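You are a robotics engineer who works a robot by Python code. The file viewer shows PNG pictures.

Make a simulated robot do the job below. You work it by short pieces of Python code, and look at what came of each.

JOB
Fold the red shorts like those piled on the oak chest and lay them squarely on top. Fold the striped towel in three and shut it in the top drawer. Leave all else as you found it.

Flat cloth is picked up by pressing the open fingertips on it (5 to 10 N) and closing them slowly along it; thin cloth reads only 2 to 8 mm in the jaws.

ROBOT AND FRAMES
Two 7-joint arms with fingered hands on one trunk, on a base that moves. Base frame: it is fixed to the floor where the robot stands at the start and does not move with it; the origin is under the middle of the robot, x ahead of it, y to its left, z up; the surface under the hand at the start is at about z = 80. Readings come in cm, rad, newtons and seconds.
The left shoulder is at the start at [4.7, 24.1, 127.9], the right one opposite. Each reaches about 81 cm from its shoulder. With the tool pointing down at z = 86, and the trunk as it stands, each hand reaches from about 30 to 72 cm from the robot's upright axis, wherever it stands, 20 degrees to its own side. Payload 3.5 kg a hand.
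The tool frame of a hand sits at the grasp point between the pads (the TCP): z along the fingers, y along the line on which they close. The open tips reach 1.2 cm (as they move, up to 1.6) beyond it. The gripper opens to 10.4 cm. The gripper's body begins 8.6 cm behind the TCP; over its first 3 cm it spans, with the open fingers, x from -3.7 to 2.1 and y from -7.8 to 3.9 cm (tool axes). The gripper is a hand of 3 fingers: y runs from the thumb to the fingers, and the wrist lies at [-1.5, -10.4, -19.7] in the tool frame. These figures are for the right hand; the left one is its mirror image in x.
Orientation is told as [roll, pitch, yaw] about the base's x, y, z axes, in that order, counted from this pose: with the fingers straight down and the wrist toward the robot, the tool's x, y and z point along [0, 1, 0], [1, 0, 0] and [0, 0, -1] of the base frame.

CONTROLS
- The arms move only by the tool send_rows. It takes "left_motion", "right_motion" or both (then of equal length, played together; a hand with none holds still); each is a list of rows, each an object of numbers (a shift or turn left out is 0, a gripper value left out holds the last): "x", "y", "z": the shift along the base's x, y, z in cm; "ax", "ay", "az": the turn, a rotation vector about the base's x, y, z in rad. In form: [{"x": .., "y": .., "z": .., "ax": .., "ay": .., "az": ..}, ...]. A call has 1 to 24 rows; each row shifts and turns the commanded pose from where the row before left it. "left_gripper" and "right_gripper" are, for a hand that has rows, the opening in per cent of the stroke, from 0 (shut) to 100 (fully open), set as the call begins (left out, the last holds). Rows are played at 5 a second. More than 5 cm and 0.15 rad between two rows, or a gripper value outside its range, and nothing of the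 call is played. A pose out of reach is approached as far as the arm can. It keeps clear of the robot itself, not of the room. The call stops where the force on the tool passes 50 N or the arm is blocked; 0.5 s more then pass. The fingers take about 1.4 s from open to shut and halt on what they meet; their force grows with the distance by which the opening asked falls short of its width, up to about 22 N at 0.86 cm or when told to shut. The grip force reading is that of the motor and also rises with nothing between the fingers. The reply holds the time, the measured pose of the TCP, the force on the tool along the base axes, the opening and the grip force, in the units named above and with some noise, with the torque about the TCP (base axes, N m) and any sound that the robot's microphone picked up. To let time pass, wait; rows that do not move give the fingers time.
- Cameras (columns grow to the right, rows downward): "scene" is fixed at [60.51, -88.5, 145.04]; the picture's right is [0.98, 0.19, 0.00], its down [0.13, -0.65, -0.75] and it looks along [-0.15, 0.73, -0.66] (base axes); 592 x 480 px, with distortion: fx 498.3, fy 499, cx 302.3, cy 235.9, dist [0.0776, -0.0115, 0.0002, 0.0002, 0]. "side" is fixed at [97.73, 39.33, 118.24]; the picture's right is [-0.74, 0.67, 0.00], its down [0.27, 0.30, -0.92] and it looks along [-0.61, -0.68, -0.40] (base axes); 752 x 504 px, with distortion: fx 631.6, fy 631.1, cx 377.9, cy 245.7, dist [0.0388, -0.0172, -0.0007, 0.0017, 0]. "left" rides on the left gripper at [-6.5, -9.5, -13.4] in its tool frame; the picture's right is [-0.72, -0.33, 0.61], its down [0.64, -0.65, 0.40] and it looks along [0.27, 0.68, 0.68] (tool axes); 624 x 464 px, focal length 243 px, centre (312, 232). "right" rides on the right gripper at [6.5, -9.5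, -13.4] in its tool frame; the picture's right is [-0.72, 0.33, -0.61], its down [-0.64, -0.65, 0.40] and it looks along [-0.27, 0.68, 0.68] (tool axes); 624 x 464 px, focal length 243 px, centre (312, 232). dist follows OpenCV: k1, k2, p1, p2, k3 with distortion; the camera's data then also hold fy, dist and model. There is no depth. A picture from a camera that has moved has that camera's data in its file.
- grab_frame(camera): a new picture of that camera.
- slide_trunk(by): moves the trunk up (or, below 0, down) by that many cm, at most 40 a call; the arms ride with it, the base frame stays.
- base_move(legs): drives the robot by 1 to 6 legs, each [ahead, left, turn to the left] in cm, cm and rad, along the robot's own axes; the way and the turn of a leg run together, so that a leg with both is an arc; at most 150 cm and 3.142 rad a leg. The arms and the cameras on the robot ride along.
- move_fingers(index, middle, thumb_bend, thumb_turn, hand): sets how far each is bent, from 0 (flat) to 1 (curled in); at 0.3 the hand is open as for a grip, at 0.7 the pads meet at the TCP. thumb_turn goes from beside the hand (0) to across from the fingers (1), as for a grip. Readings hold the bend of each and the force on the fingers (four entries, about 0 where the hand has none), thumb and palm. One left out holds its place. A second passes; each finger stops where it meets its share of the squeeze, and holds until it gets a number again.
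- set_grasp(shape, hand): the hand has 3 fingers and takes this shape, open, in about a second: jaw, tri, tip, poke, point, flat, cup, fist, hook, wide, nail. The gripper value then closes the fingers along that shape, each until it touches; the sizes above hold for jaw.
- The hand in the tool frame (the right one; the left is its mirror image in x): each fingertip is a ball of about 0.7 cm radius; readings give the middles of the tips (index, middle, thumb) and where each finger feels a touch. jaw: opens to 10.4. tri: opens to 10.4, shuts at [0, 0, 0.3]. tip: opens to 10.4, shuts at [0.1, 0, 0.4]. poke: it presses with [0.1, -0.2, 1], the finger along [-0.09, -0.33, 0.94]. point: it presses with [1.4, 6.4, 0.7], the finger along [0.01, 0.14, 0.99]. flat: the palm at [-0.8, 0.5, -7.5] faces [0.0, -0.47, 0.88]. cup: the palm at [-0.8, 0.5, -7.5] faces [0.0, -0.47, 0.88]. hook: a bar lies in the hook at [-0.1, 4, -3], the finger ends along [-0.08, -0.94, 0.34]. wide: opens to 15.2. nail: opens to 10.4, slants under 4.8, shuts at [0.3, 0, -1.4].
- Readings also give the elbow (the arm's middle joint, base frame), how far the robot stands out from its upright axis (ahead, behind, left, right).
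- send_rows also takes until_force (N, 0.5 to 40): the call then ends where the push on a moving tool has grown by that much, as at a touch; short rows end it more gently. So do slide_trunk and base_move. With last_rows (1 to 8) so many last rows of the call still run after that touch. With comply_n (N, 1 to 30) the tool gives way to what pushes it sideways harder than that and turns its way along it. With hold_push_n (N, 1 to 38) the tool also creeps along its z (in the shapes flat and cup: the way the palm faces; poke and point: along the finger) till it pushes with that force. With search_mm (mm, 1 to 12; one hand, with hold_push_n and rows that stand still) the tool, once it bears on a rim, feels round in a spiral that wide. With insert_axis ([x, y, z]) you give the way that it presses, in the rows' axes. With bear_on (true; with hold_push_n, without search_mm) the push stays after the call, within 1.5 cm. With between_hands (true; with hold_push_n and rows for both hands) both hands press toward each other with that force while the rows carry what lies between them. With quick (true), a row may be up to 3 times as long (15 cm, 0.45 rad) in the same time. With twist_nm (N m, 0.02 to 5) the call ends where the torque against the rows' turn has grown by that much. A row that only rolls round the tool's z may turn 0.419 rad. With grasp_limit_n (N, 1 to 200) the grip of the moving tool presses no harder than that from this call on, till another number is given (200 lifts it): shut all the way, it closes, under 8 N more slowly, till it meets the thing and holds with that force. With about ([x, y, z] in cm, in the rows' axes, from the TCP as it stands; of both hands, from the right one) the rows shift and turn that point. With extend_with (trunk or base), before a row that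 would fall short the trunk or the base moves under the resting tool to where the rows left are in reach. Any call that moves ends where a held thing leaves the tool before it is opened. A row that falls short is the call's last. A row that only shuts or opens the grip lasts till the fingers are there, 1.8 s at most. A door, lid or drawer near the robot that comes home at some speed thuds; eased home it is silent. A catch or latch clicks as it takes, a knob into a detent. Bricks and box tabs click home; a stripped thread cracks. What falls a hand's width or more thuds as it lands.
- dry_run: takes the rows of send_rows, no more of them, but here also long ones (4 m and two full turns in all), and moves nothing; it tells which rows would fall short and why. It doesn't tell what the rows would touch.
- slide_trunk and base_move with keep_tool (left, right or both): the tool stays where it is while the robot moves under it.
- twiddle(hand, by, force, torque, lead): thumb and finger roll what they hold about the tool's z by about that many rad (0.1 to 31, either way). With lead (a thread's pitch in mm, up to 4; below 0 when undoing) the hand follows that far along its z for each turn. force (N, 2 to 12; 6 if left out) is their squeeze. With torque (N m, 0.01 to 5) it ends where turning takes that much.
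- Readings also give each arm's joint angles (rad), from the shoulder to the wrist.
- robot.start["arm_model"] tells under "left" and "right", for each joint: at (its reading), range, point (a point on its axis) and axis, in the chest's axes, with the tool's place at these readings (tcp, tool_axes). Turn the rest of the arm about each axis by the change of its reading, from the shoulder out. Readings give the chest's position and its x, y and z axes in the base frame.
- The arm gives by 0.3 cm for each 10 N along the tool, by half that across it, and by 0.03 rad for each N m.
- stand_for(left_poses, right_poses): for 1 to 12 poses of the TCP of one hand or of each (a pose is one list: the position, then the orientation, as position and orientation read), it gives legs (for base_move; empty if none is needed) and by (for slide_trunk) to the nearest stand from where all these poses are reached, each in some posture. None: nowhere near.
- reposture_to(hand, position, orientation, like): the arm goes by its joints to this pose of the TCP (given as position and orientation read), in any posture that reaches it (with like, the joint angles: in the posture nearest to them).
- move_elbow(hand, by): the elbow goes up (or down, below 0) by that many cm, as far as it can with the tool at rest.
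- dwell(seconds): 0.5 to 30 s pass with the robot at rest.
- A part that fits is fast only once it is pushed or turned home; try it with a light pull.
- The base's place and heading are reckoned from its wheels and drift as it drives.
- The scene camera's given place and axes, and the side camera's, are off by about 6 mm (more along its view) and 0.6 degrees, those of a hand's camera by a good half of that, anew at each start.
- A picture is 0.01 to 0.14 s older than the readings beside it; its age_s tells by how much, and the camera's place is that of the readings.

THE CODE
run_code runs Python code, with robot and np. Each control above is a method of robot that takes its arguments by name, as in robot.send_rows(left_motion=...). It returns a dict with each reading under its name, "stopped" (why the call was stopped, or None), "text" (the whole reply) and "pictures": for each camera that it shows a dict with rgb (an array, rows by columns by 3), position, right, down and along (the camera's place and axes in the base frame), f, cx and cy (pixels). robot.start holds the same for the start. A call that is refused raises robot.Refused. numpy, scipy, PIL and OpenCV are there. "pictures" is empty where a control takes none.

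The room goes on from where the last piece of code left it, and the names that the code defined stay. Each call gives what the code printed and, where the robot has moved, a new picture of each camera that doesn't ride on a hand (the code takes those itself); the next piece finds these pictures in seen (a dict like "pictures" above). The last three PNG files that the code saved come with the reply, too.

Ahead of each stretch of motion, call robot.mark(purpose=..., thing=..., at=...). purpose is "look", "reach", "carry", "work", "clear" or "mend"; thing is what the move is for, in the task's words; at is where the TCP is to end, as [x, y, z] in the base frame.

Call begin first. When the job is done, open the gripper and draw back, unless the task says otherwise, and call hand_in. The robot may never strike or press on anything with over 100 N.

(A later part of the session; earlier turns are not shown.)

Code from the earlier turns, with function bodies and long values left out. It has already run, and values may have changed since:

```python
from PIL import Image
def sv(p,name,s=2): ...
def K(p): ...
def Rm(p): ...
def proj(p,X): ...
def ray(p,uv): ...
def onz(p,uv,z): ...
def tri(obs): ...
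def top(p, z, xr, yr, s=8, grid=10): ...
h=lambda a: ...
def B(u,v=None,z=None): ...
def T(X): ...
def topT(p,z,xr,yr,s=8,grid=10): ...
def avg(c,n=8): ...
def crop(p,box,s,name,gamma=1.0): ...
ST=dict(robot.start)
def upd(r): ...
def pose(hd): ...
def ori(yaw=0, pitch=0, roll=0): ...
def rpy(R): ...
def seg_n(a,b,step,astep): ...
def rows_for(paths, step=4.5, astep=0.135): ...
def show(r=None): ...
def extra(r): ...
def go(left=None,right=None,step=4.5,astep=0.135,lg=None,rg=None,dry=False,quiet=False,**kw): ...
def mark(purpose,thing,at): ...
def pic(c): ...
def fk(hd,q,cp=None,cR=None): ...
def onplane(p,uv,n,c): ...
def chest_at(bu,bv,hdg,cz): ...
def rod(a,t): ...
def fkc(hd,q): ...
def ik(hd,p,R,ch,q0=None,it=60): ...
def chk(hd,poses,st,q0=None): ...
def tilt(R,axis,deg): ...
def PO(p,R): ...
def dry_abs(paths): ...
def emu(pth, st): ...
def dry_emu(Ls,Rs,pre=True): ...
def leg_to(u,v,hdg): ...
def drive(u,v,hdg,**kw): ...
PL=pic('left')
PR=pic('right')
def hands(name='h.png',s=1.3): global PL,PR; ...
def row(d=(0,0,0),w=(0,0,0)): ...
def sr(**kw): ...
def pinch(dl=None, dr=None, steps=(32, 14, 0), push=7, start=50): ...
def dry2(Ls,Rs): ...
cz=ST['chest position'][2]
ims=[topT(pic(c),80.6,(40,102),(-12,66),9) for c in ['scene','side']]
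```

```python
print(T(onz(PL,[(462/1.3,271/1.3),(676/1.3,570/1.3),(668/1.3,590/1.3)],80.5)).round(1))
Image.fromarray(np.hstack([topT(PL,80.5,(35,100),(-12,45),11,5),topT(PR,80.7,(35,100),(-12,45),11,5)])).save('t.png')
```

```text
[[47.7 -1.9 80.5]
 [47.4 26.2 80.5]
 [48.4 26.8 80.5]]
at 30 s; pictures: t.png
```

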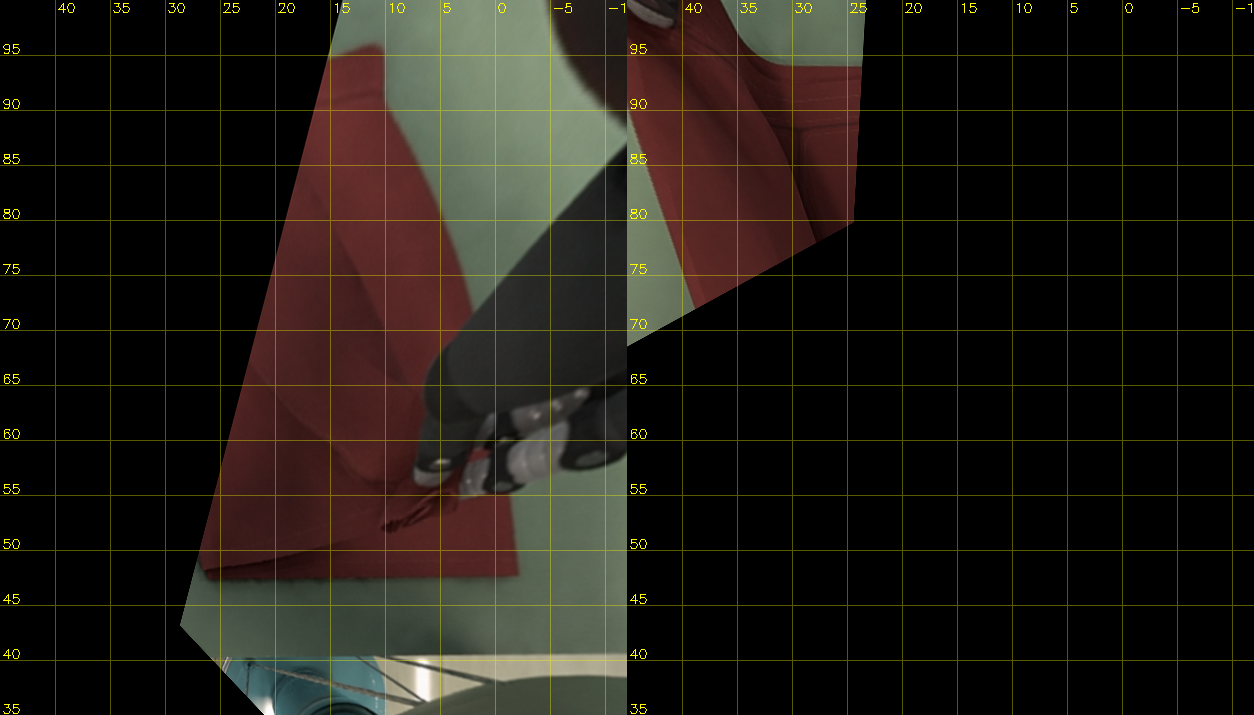

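```python
mark('work','red shorts',(90.3,18.2,83.2))
kw=dict(left=[((50.3,9.5,89),ori(-90)),((49.9,6.8,83.2),ori(-92))],right=[((90.1,23.5,88),ori(72,18)),((90.3,18.0,83.4),ori(75,5))])
r=go(**kw,step=2,dry=True)
if 'every row' in r['text']: go(**kw,step=2)
hands()
ims=[topT(pic(c),81,(40,102),(-12,45),11) for c in ['scene','side']]
Image.fromarray(np.hstack(ims)).save('t.png')
```

```text
9 rows; every row is in reach
left fingertips at the last pose, as now bent (base frame): [[47.6, -12.8, 82.9], [49.5, -13.3, 83.1], [48.7, -11.9, 83.1]]
right fingertips at the last pose, as now bent (base frame): [[90.2, -16.4, 83.2], [91.8, -17.4, 83.2], [89.8, -17.9, 83.3]]
  > left joints allow a turn about the tool's z of: [1.222, -0.349]
  > right joints allow a turn about the tool's z of: [2.269, -0.349]
left [49.8  6.9 83.4] rpy [  0.  -0. -92.] F [0.8 0.4 0.8] w 0.02 g 21.6 ff [0.0, 0.1, 0.1, 0.1, 0.0, 0.1]
right [90.1 18.  83.6] rpy [-0. -5. 75.] F [ 0.3  1.  -1.1] w 0.54 g 22.1 ff [0.0, 0.0, 0.1, 0.0, 0.0, 0.1]
 base [20.9  6.4] 0.53 chest [ 25.6   9.  117. ] t 32.6
at 33 s; pictures: scene, side, h.png, t.png
```

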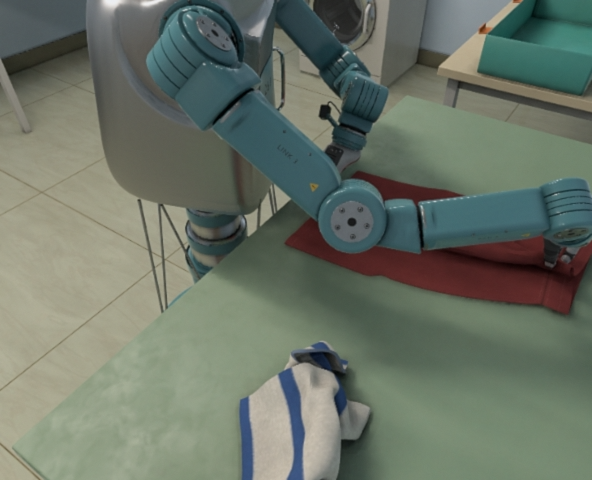

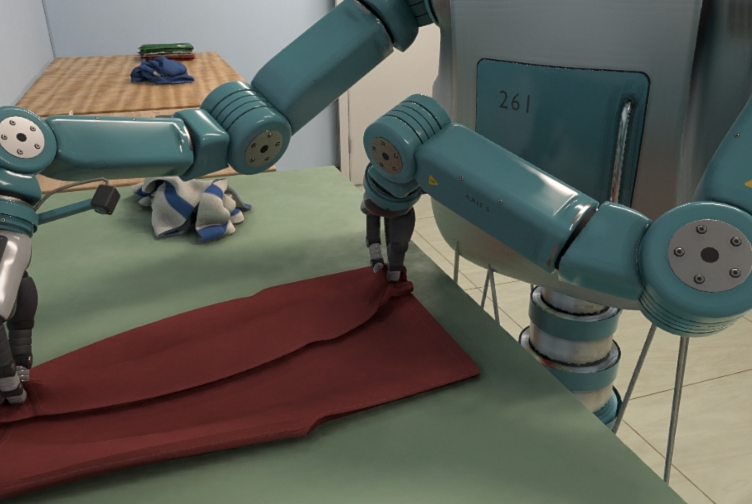

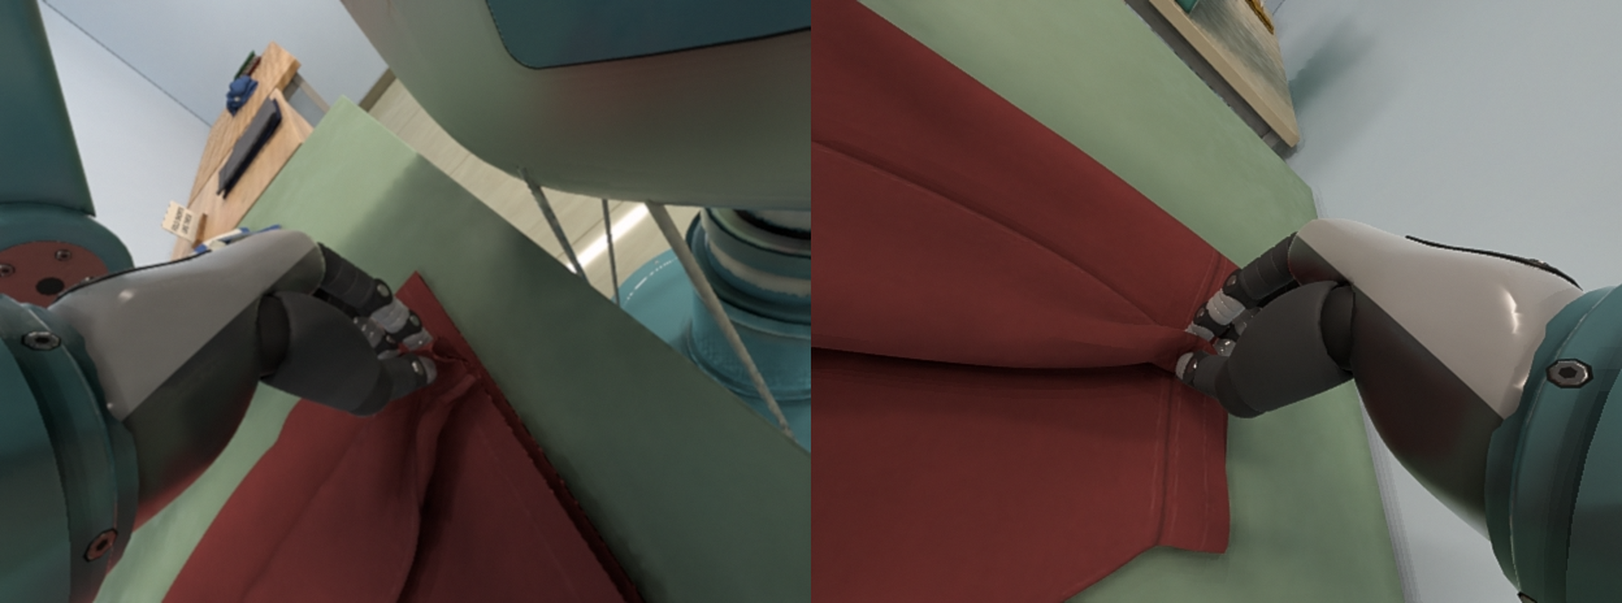

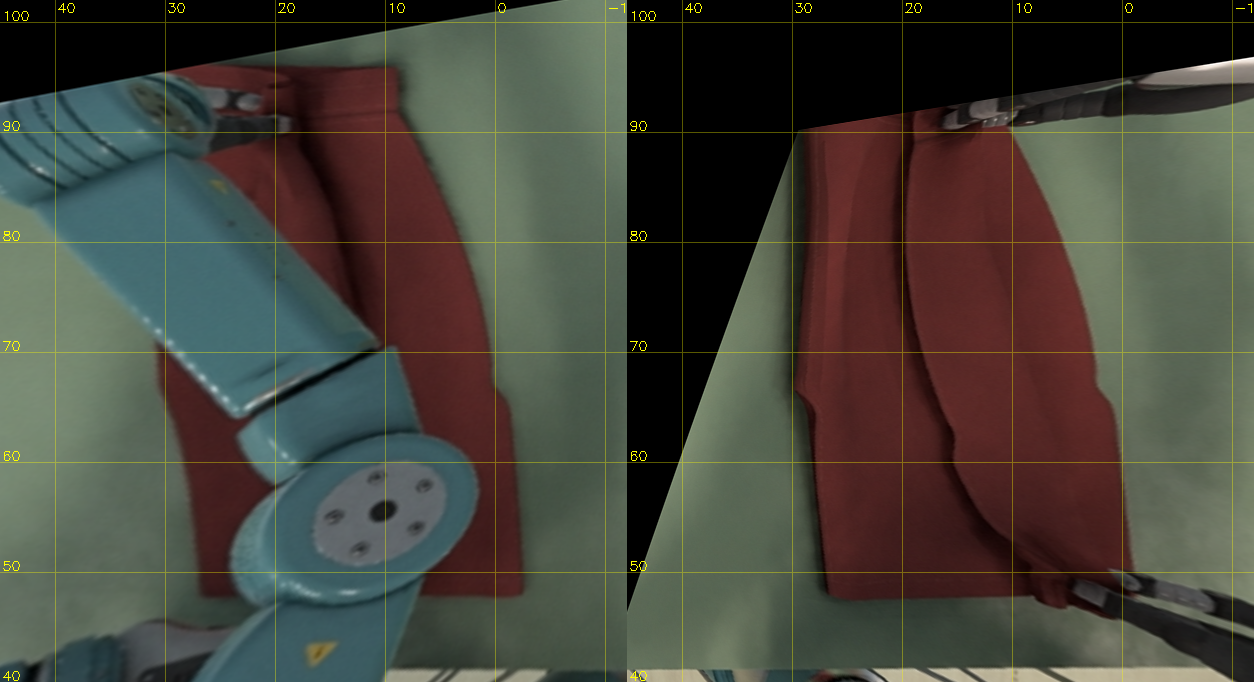

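```python
mark('clear','red shorts',(90.2,18,83.5))
sr(left_motion=[row()]*2,right_motion=[row()]*2,left_gripper=85,right_gripper=85)
hands()
crop(pic('side'),(0,230,520,504),3,'z.png',0.75)
```

```text
> left_mean force: [0.18, -0.18, 0.09]
  > right_mean force: [0.07, 0.18, -0.08]
  > left joints allow a turn about the tool's z of: [1.222, -0.349]
  > right joints allow a turn about the tool's z of: [2.269, -0.349]
left [49.8  6.9 83.3] rpy [  0.  -0. -92.] F [ 0.4  0.3 -0.1] w 9.02 g 0.0 ff [0.0, 0.1, 0.0, 0.0, 0.0, 0.0]
right [90.1 18.  83.6] rpy [-0. -5. 75.] F [-0.2 -0.1 -0.2] w 8.82 g 0.1 ff [0.0, 0.0, 0.1, 0.0, 0.1, 0.0]
 base [20.9  6.4] 0.53 chest [ 25.6   9.  117. ] t 33.7
at 34 s; pictures: scene, side, h.png, z.png
```

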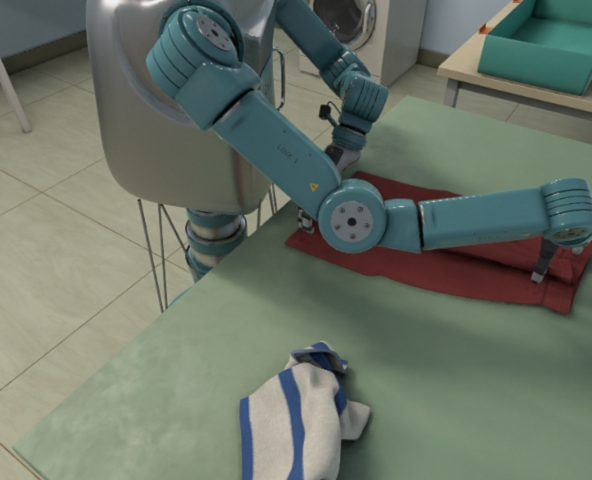

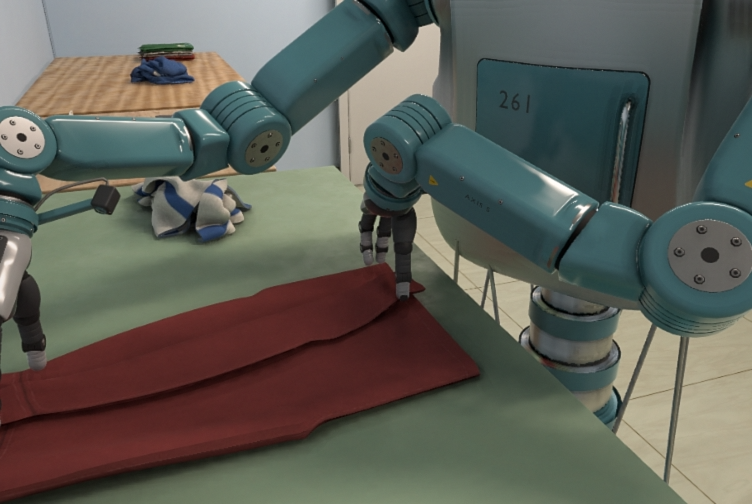

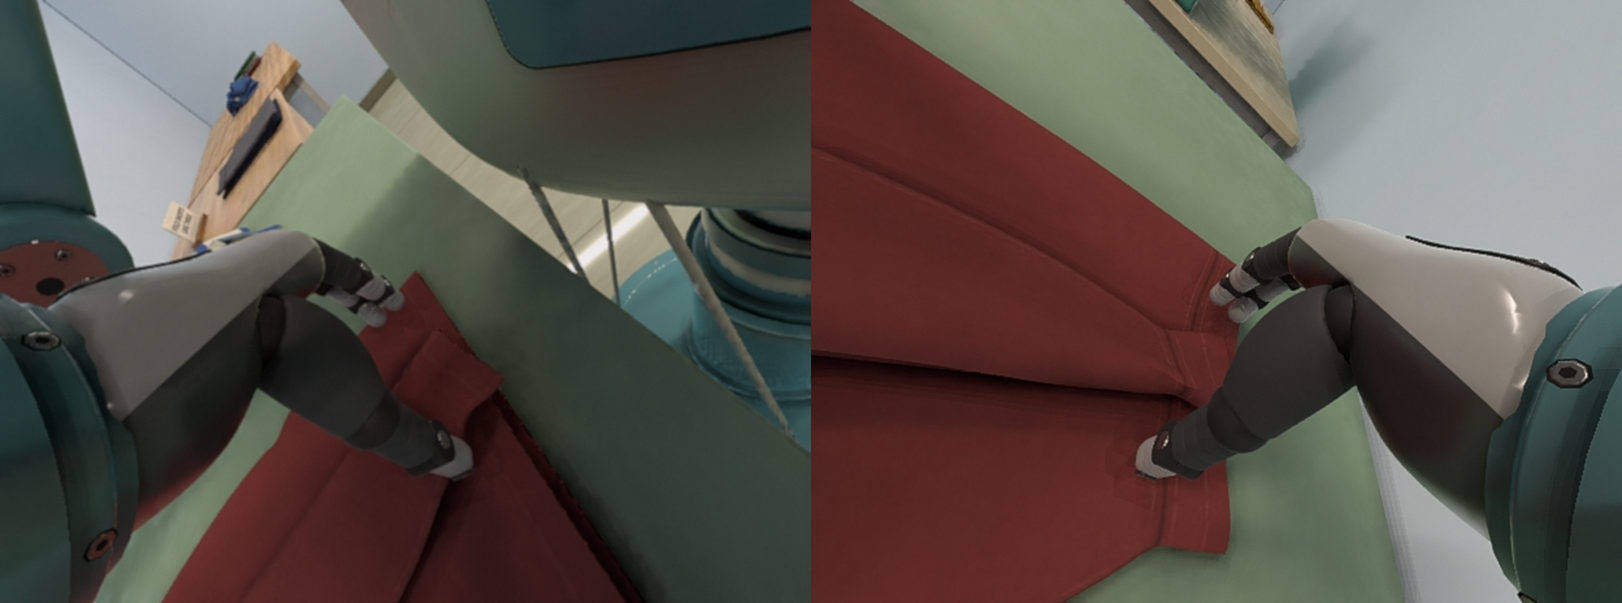

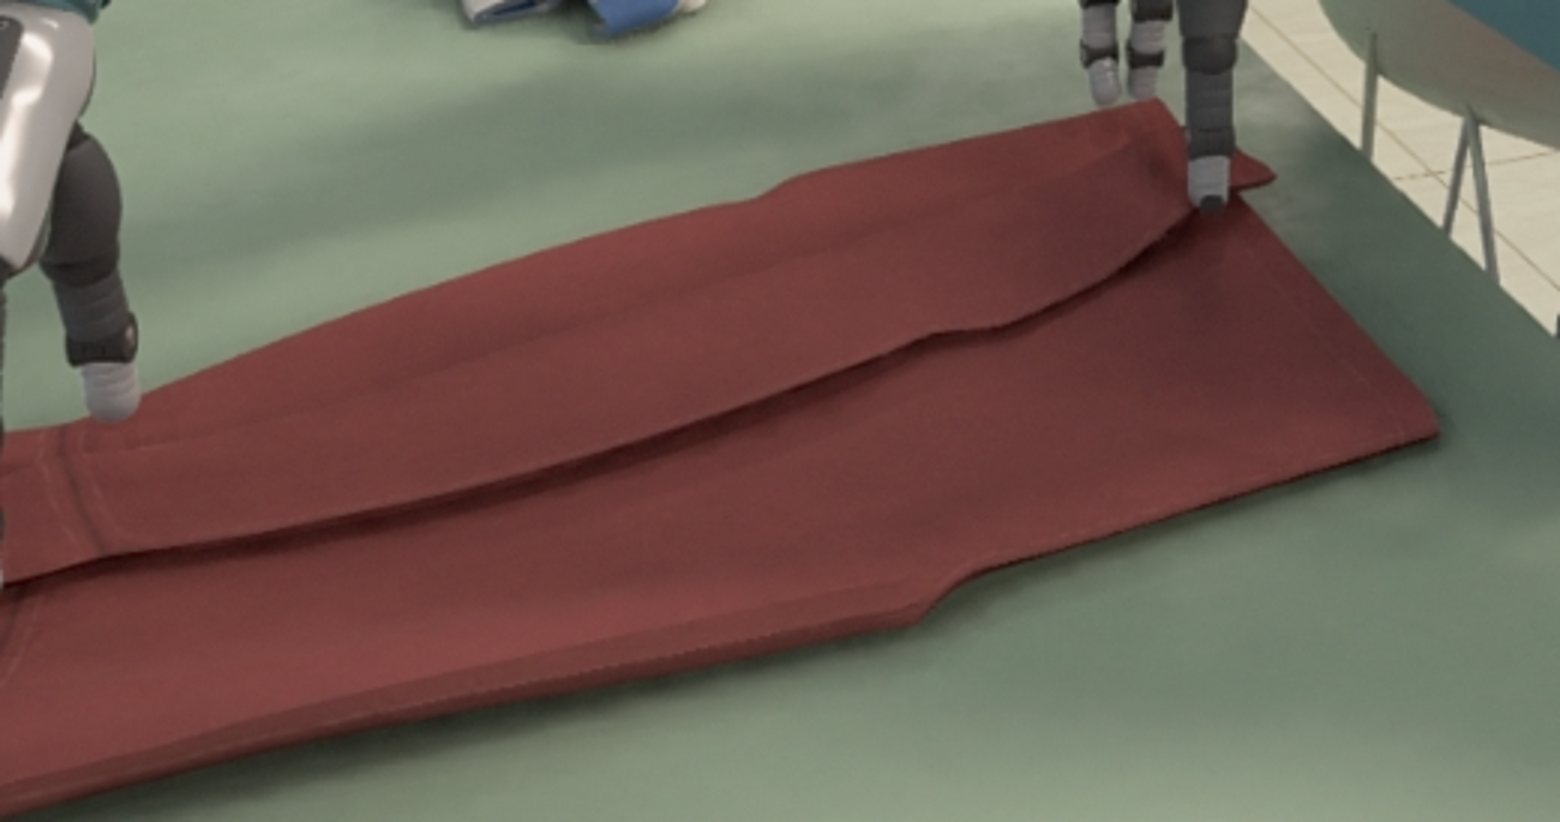

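```python
s2=pic('side');s1=pic('scene')
q=lambda a:(a[0]/1.3,a[1]/1.3);qr=lambda a:(a[0]/1.3-624,a[1]/1.3);zz=lambda a:(a[0]/3,230+a[1]/3)
X,e=tri([(PL,q((502,381))),(s2,zz((1275,178)))]);print('hem corner',T(X).round(1),e)
X,e=tri([(PR,qr((1165,329))),(s2,zz((105,556)))]);print('band edge',T(X).round(1),e)
X,e=tri([(PR,qr((1186,397))),(s2,zz((52,430)))]);print('band crest',T(X).round(1),e)
def tips(hd):
    p,R=pose(hd);return T(p+np.array(ST[hd+'_fingertips'])@R.T)
print(tips('left').round(1),tips('right').round(1))
Image.fromarray(np.hstack([topT(PL,82.5,(40,70),(-5,25),22,5),topT(PR,82,(72,102),(5,35),22,5)])).save('t.png')
```

```text
hem corner [46.7 10.  82.1] [0.007678015733959527, 0.007678015733976333]
band edge [88.3 20.2 81.7] [0.47329780851228714, 0.47329780851231384]
band crest [89.8 15.9 83.4] [0.7588617978859524, 0.7588617978859492]
[[49.1  1.6 82.9]
 [50.8  1.7 83. ]
 [49.9 12.2 83. ]] [[90.9 23.2 83.6]
 [92.5 22.7 83.6]
 [88.8 13.  82.8]]
at 34 s; pictures: t.png
```

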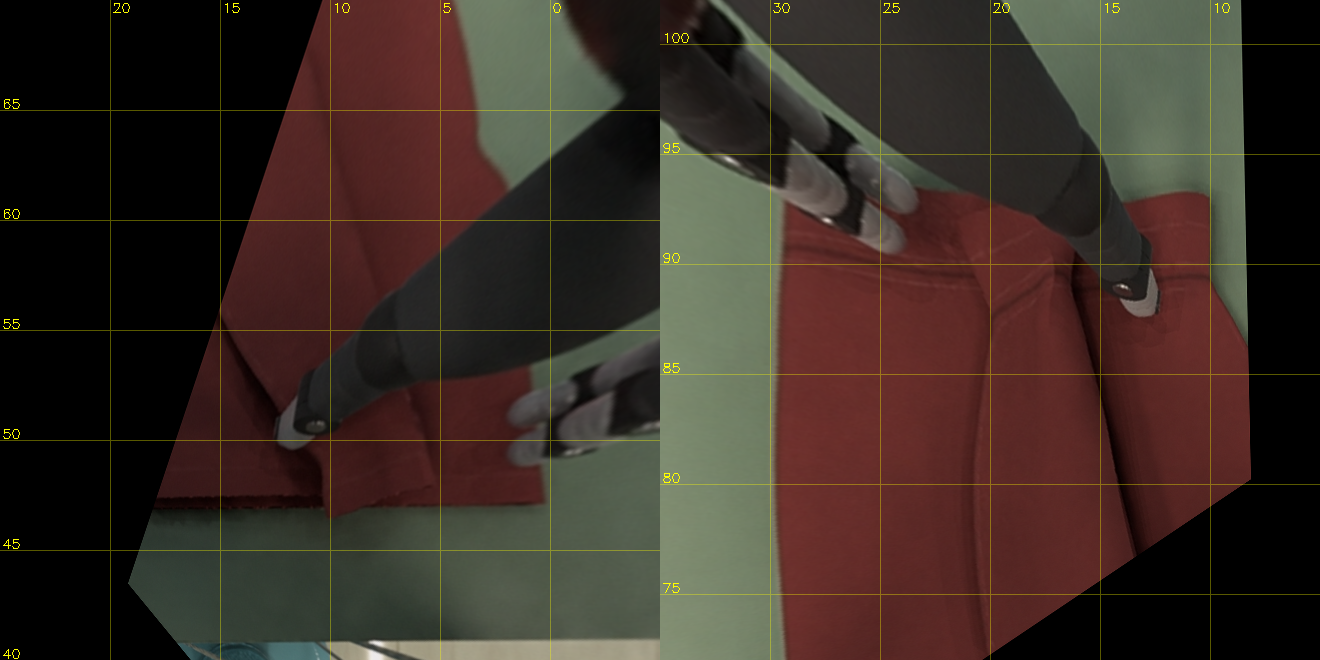

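```python
def at_tip(hd,which,p,R):
    f=np.array(ST[hd+'_fingertips']);t=f[2] if which=='thumb' else f[:2].mean(0)
    return (np.array(p,float)-T(R@t),R)
Lo=ori(-90,20);Ro=ori(85,-20)
L_=[at_tip('left','thumb',p,Lo) for p in [(53,16.5,83.6),(54,16.3,81.6)]]
R_=[at_tip('right','fing',p,Ro) for p in [(85,23.2,83.8),(84,22.8,81.65)]]
L2=[at_tip('left','thumb',p,Lo) for p in [(54,12,81.6),(54,8,84),(54,4,84.2),(54,0.5,82.4)]]
R2=[at_tip('right','fing',p,Ro) for p in [(84,19,81.6),(84,15.5,83.6),(84,12,83.7),(84,9,82.4)]]
r=go(left=L_+L2,right=R_+R2,dry=True)
if 'every row' in r['text']:
    mark('mend','red shorts',R_[-1][0])
    go(left=L_,right=R_,step=2)
    print(tips('left').round(1),tips('right').round(1))
    go(left=L2[:1],right=R2[:1],step=1.5)
    hands();crop(pic('side'),(0,230,520,504),3,'z.png',0.75)
```

```text
10 rows; every row is in reach
left fingertips at the last pose, as now bent (base frame): [[45.9, -29.2, 85.8], [47.5, -29.8, 85.8], [50.2, -20.3, 82.4]]
right fingertips at the last pose, as now bent (base frame): [[80.5, -23.2, 82.3], [82.0, -24.1, 82.4], [76.6, -32.2, 86.0]]
  > left joints allow a turn about the tool's z of: [2.443, -1.745]
  > right joints allow a turn about the tool's z of: [2.269, -0.349]
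left [54.2 11.3 83.6] rpy [ -0. -20. -90.] F [-0.5  1.   0.5] w 9.02 g 0.0 ff [0.0, 0.1, 0.0, 0.0, 0.1, 0.1]
right [83.5 18.2 83.8] rpy [ 0. 20. 85.] F [ 0.5  0.2 -0.8] w 8.8 g 0.0 ff [0.0, 0.0, 0.0, 0.0, 0.1, 0.1]
 base [20.9  6.4] 0.53 chest [ 25.6   9.  117. ] t 35.3
[[53.6  6.2 85. ]
 [55.3  6.4 85. ]
 [54.1 16.3 81.5]] [[83.4 23.  81.6]
 [85.  22.8 81.6]
 [83.1 13.3 85.2]]
  > left joints allow a turn about the tool's z of: [1.571, -1.396]
  > right joints allow a turn about the tool's z of: [2.618, -0.524]
left [54.   7.  83.8] rpy [  0. -20. -90.] F [1.3 0.2 0.9] w 9.02 g 0.1 ff [0.0, 0.0, 0.0, 0.0, 0.0, 0.1]
right [83.1 14.2 83.7] rpy [ 0. 20. 85.] F [-0.6 -0.3  1.1] w 8.8 g 0.1 ff [0.1, 0.0, 0.0, 0.1, 0.1, 0.1]
 base [20.9  6.4] 0.53 chest [ 25.6   9.  117. ] t 36.4
at 36 s; pictures: scene, side, h.png, z.png
```

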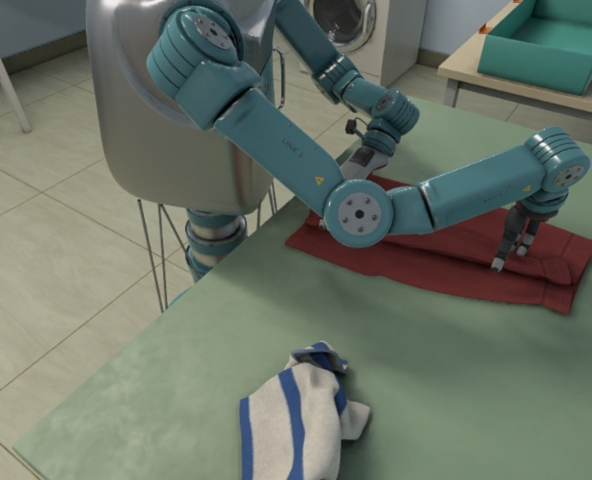

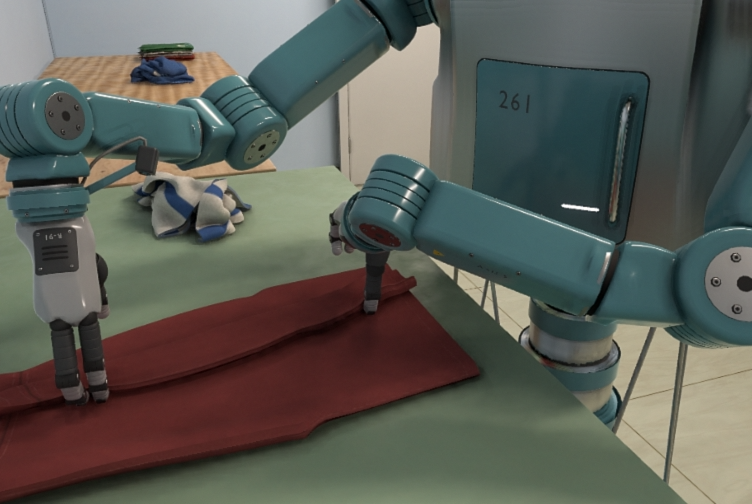

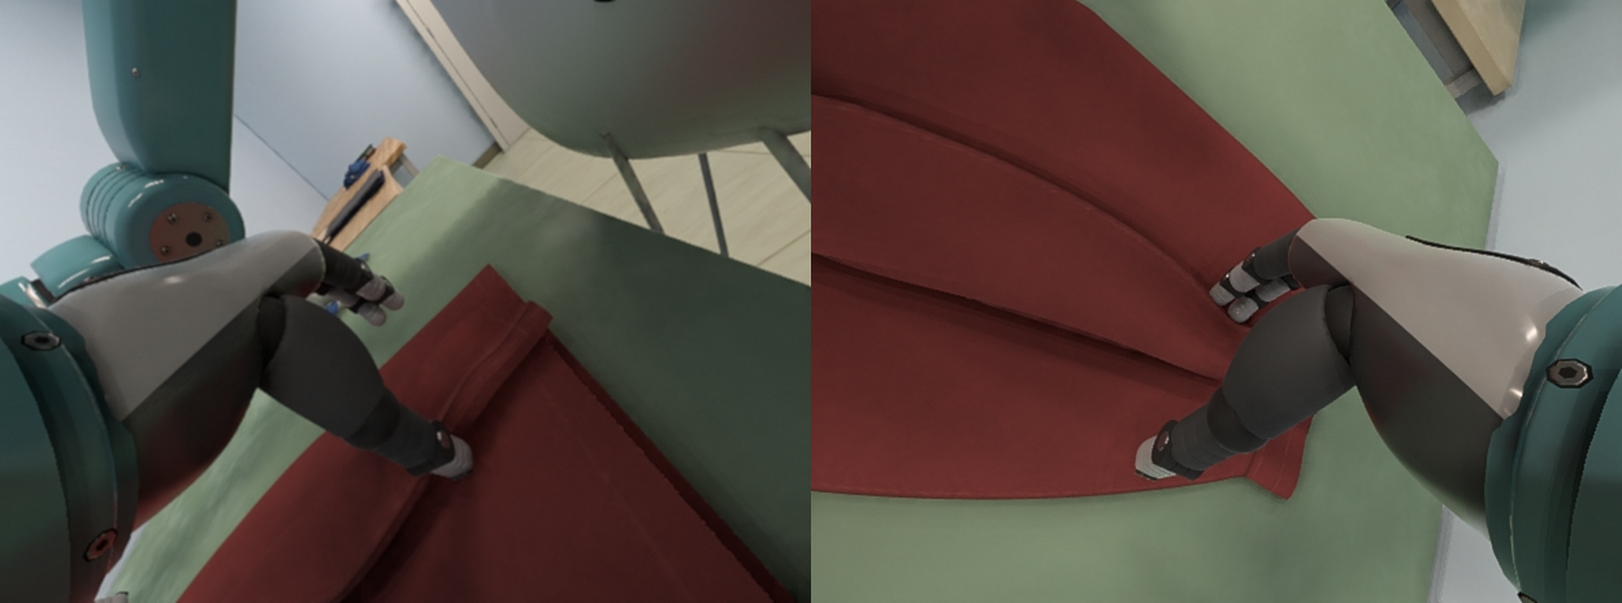

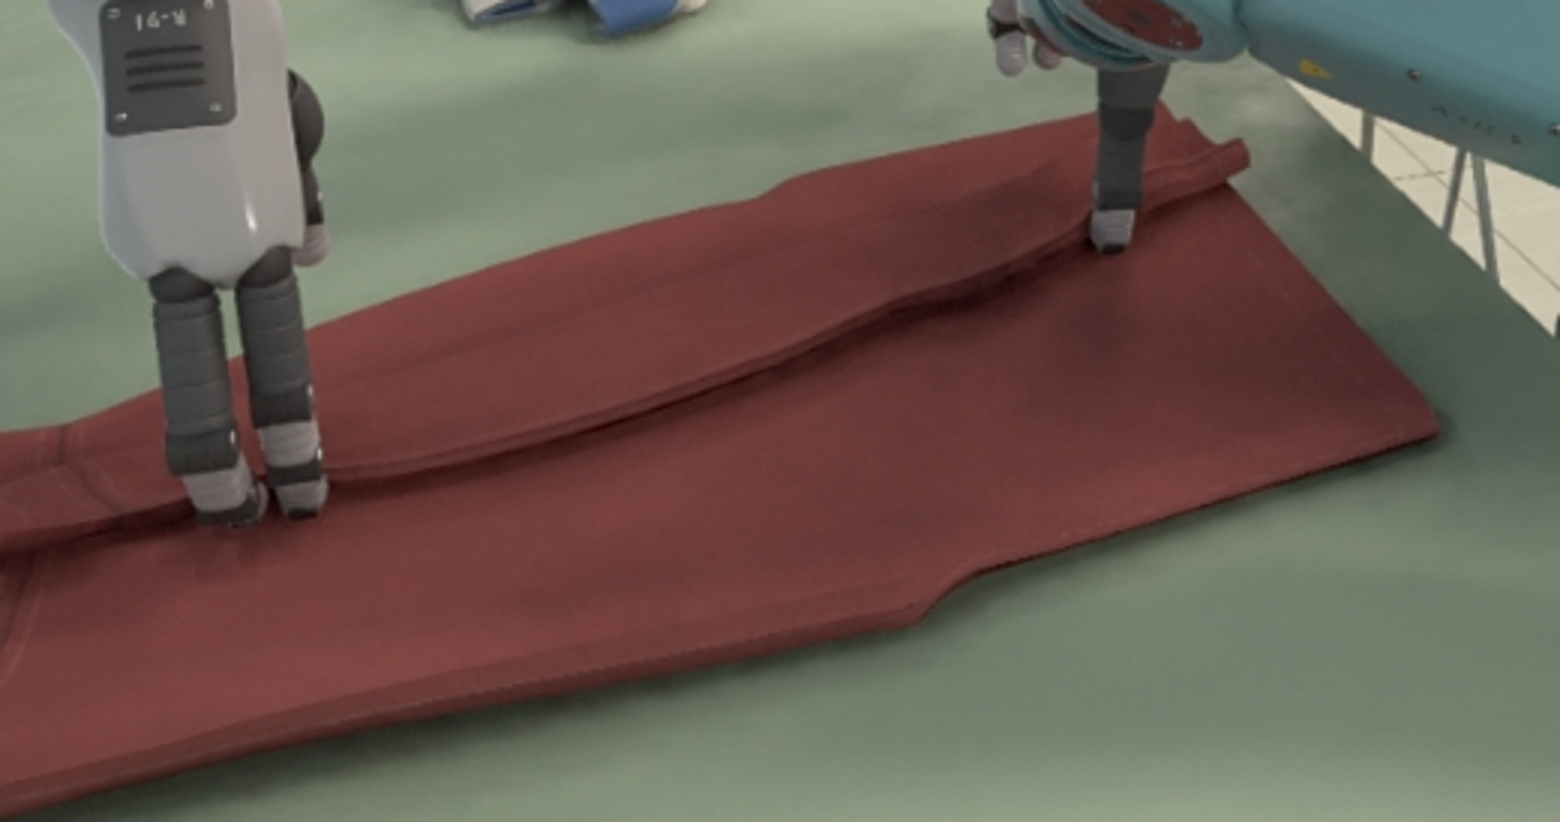

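```python
L2=[at_tip('left','thumb',p,Lo) for p in [(54,8,82.2),(54,4,82.6)]]
R2=[at_tip('right','fing',p,Ro) for p in [(83.8,15.5,82.0),(83.8,11.5,82.4)]]
mark('mend','red shorts',R2[-1][0])
go(left=L2,right=R2,step=1.5)
hands();crop(pic('side'),(0,230,520,504),3,'z.png',0.75)
```

```text
> left joints allow a turn about the tool's z of: [0.873, -0.873]
  > right joints allow a turn about the tool's z of: [1.745, -0.873]
left [54.1 -0.9 84.7] rpy [ -0. -20. -90.] F [-0.2  0.4 -0.2] w 9.02 g 0.0 ff [0.1, 0.0, 0.0, 0.1, 0.0, 0.0]
right [83.4  6.9 84.6] rpy [-0. 20. 85.] F [-0.2 -0.1 -0.4] w 8.83 g 0.0 ff [0.0, 0.1, 0.1, 0.0, 0.0, 0.0]
 base [20.9  6.4] 0.53 chest [ 25.6   9.  117. ] t 38.1
at 38 s; pictures: scene, side, h.png, z.png
```

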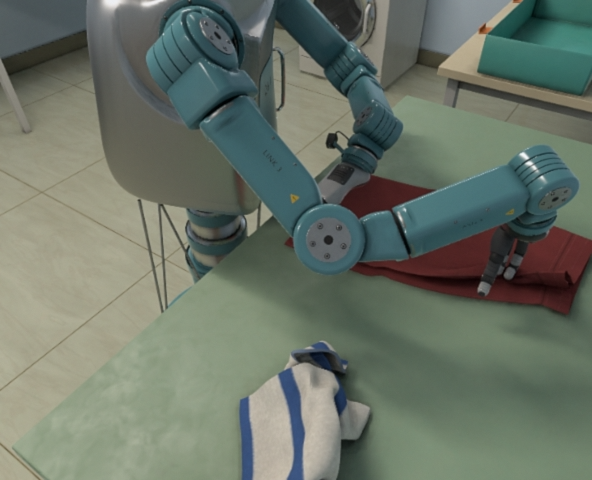

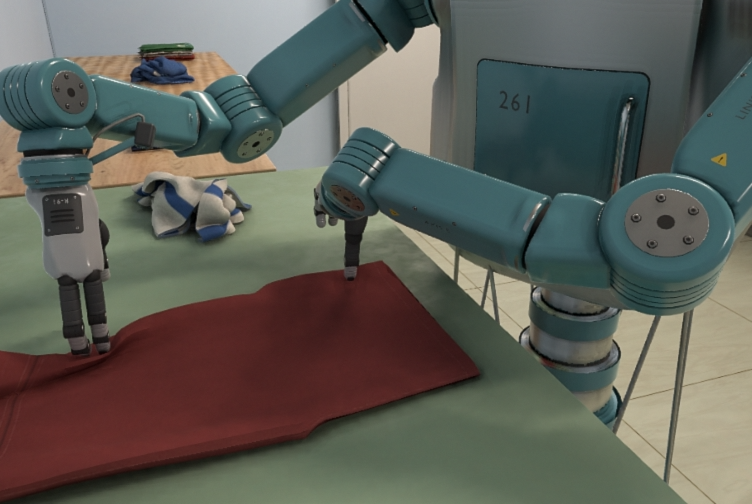

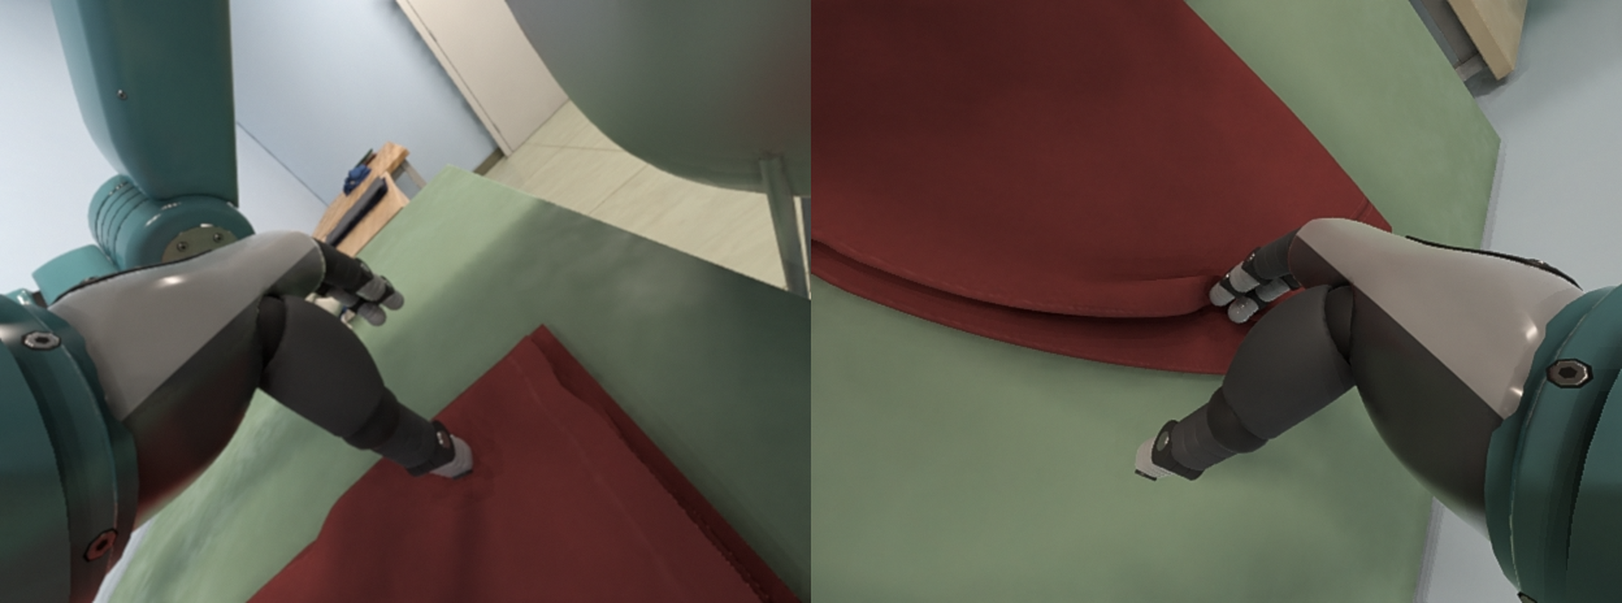

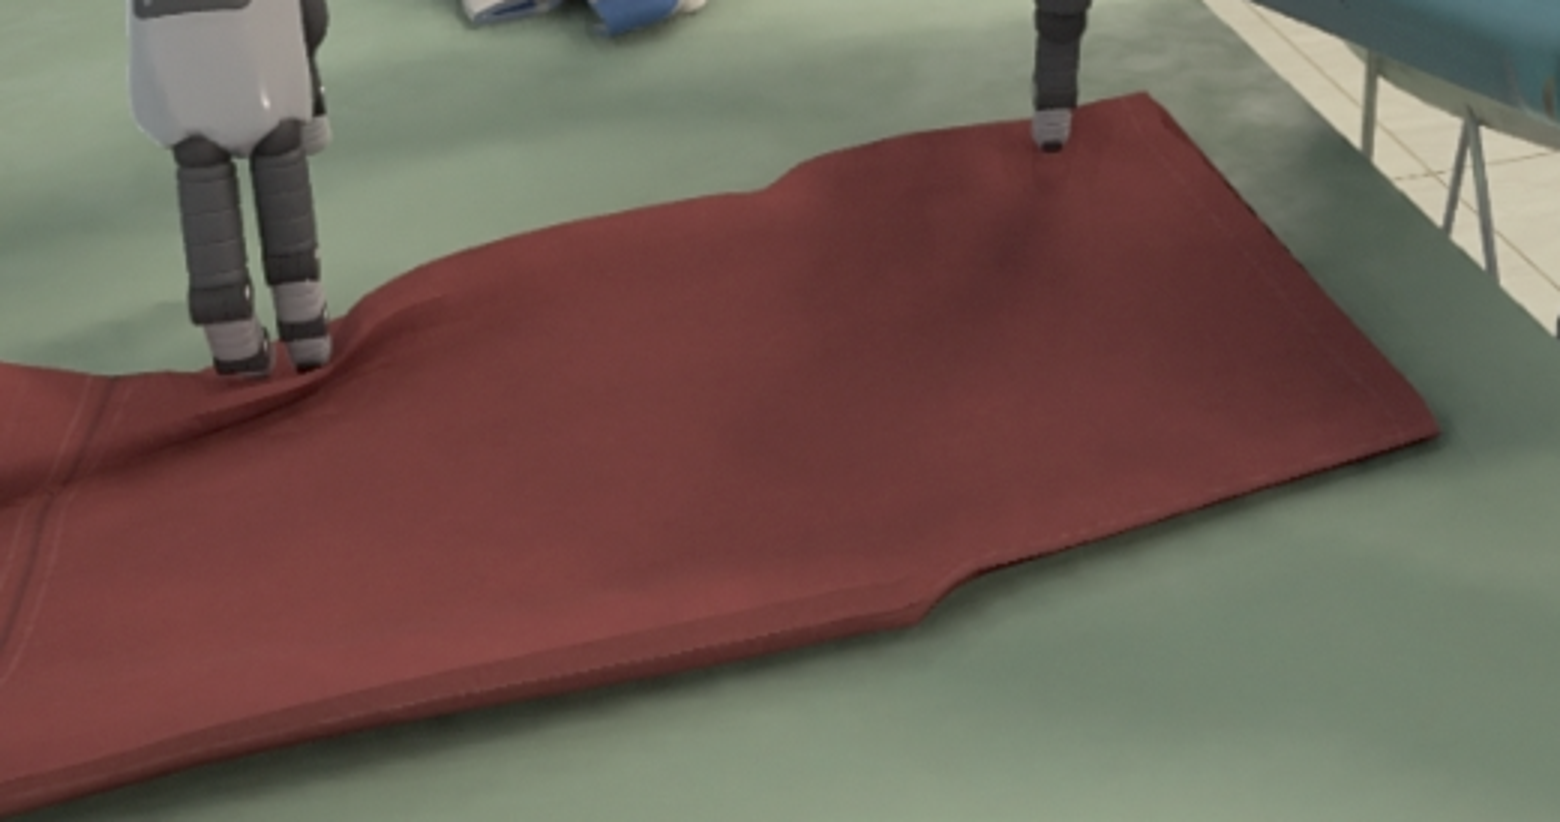

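```python
R2=[at_tip('right','fing',p,Ro) for p in [(83.8,8,82.5),(83.8,4.5,83.2),(82,3,88)]]
pl=T(pose('left')[0])
L2=[(pl+[0.5,0.5,1.5],Lo),(pl+[1,2,4],Lo),(pl+[3,6,7],Lo)]
mark('mend','red shorts',R2[-1][0])
go(left=L2,right=R2,step=2)
hands();crop(pic('side'),(0,230,520,504),3,'z.png',0.75)
```

```text
> left joints allow a turn about the tool's z of: [1.047, -0.349]
  > right joints allow a turn about the tool's z of: [1.571, -2.443]
left [57.1  5.3 91.8] rpy [  0. -20. -90.] F [ 1.  -0.1  0.4] w 9.02 g 0.1 ff [0.0, 0.1, 0.1, 0.0, 0.0, 0.1]
right [81.1 -1.6 90.3] rpy [-0. 20. 85.] F [-0.2 -0.7 -0.7] w 8.83 g 0.0 ff [0.0, 0.1, 0.1, 0.0, 0.0, 0.0]
 base [20.9  6.4] 0.53 chest [ 25.6   9.  117.1] t 40.0
at 40 s; pictures: scene, side, h.png, z.png
```

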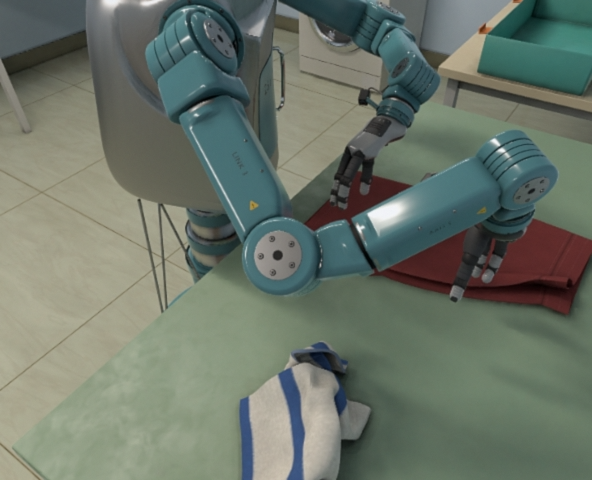

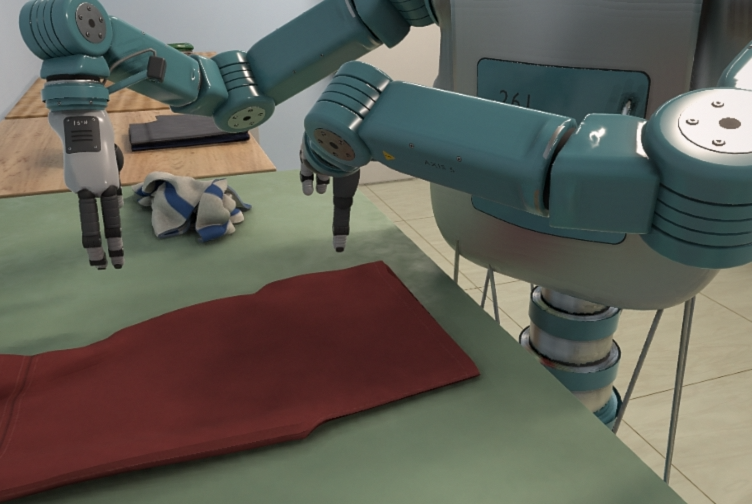

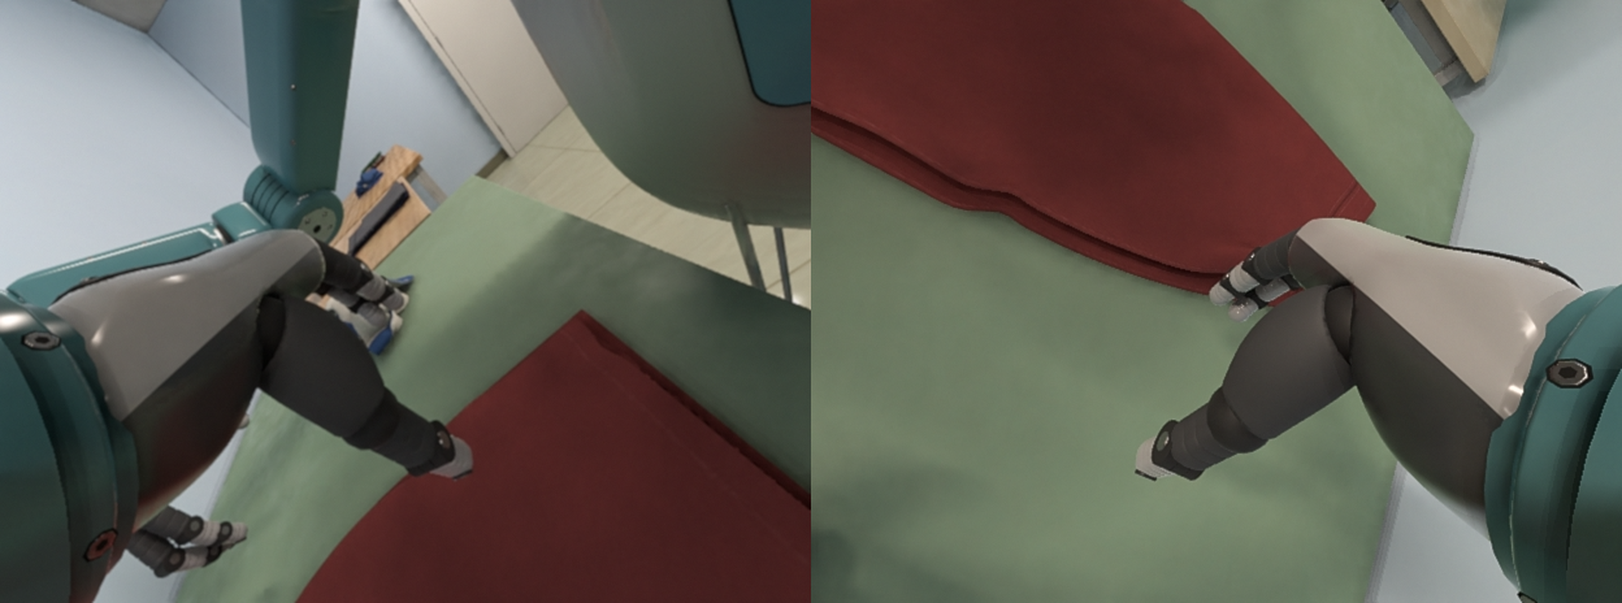

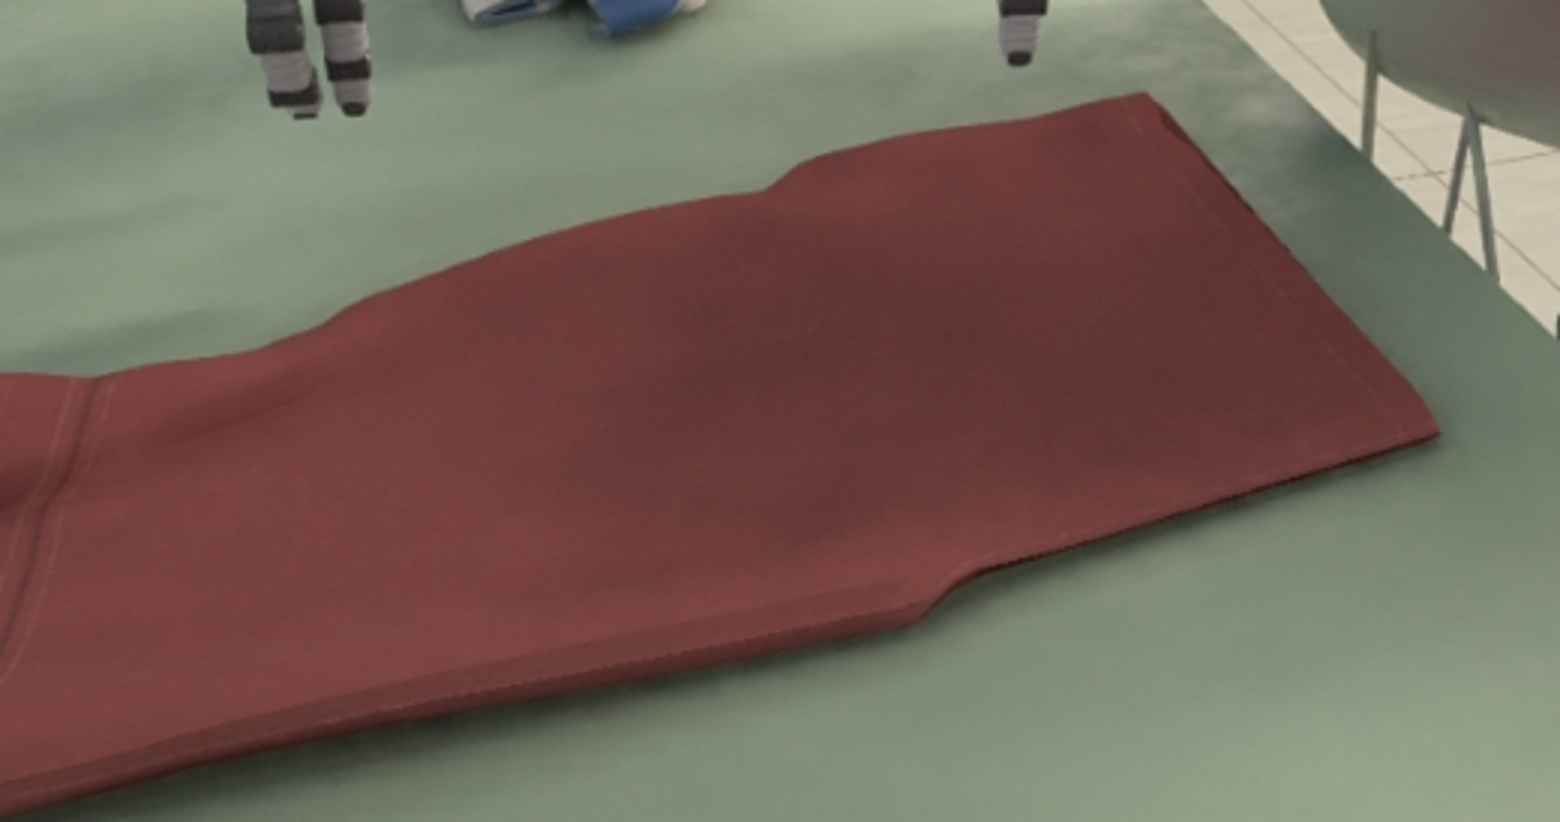

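```python
s1=avg('scene',5);s2=avg('side',3)
crop(s1,(400,200,592,340),7,'z.png',0.7)
ims=[topT(p,81,(40,102),(-10,36),10,5) for p in [s1,s2,PR,PL]]
Image.fromarray((255*(np.hstack(ims)/255.)**0.75).astype(np.uint8)).save('t.png')
```

```text
at 40 s; pictures: z.png, t.png
```

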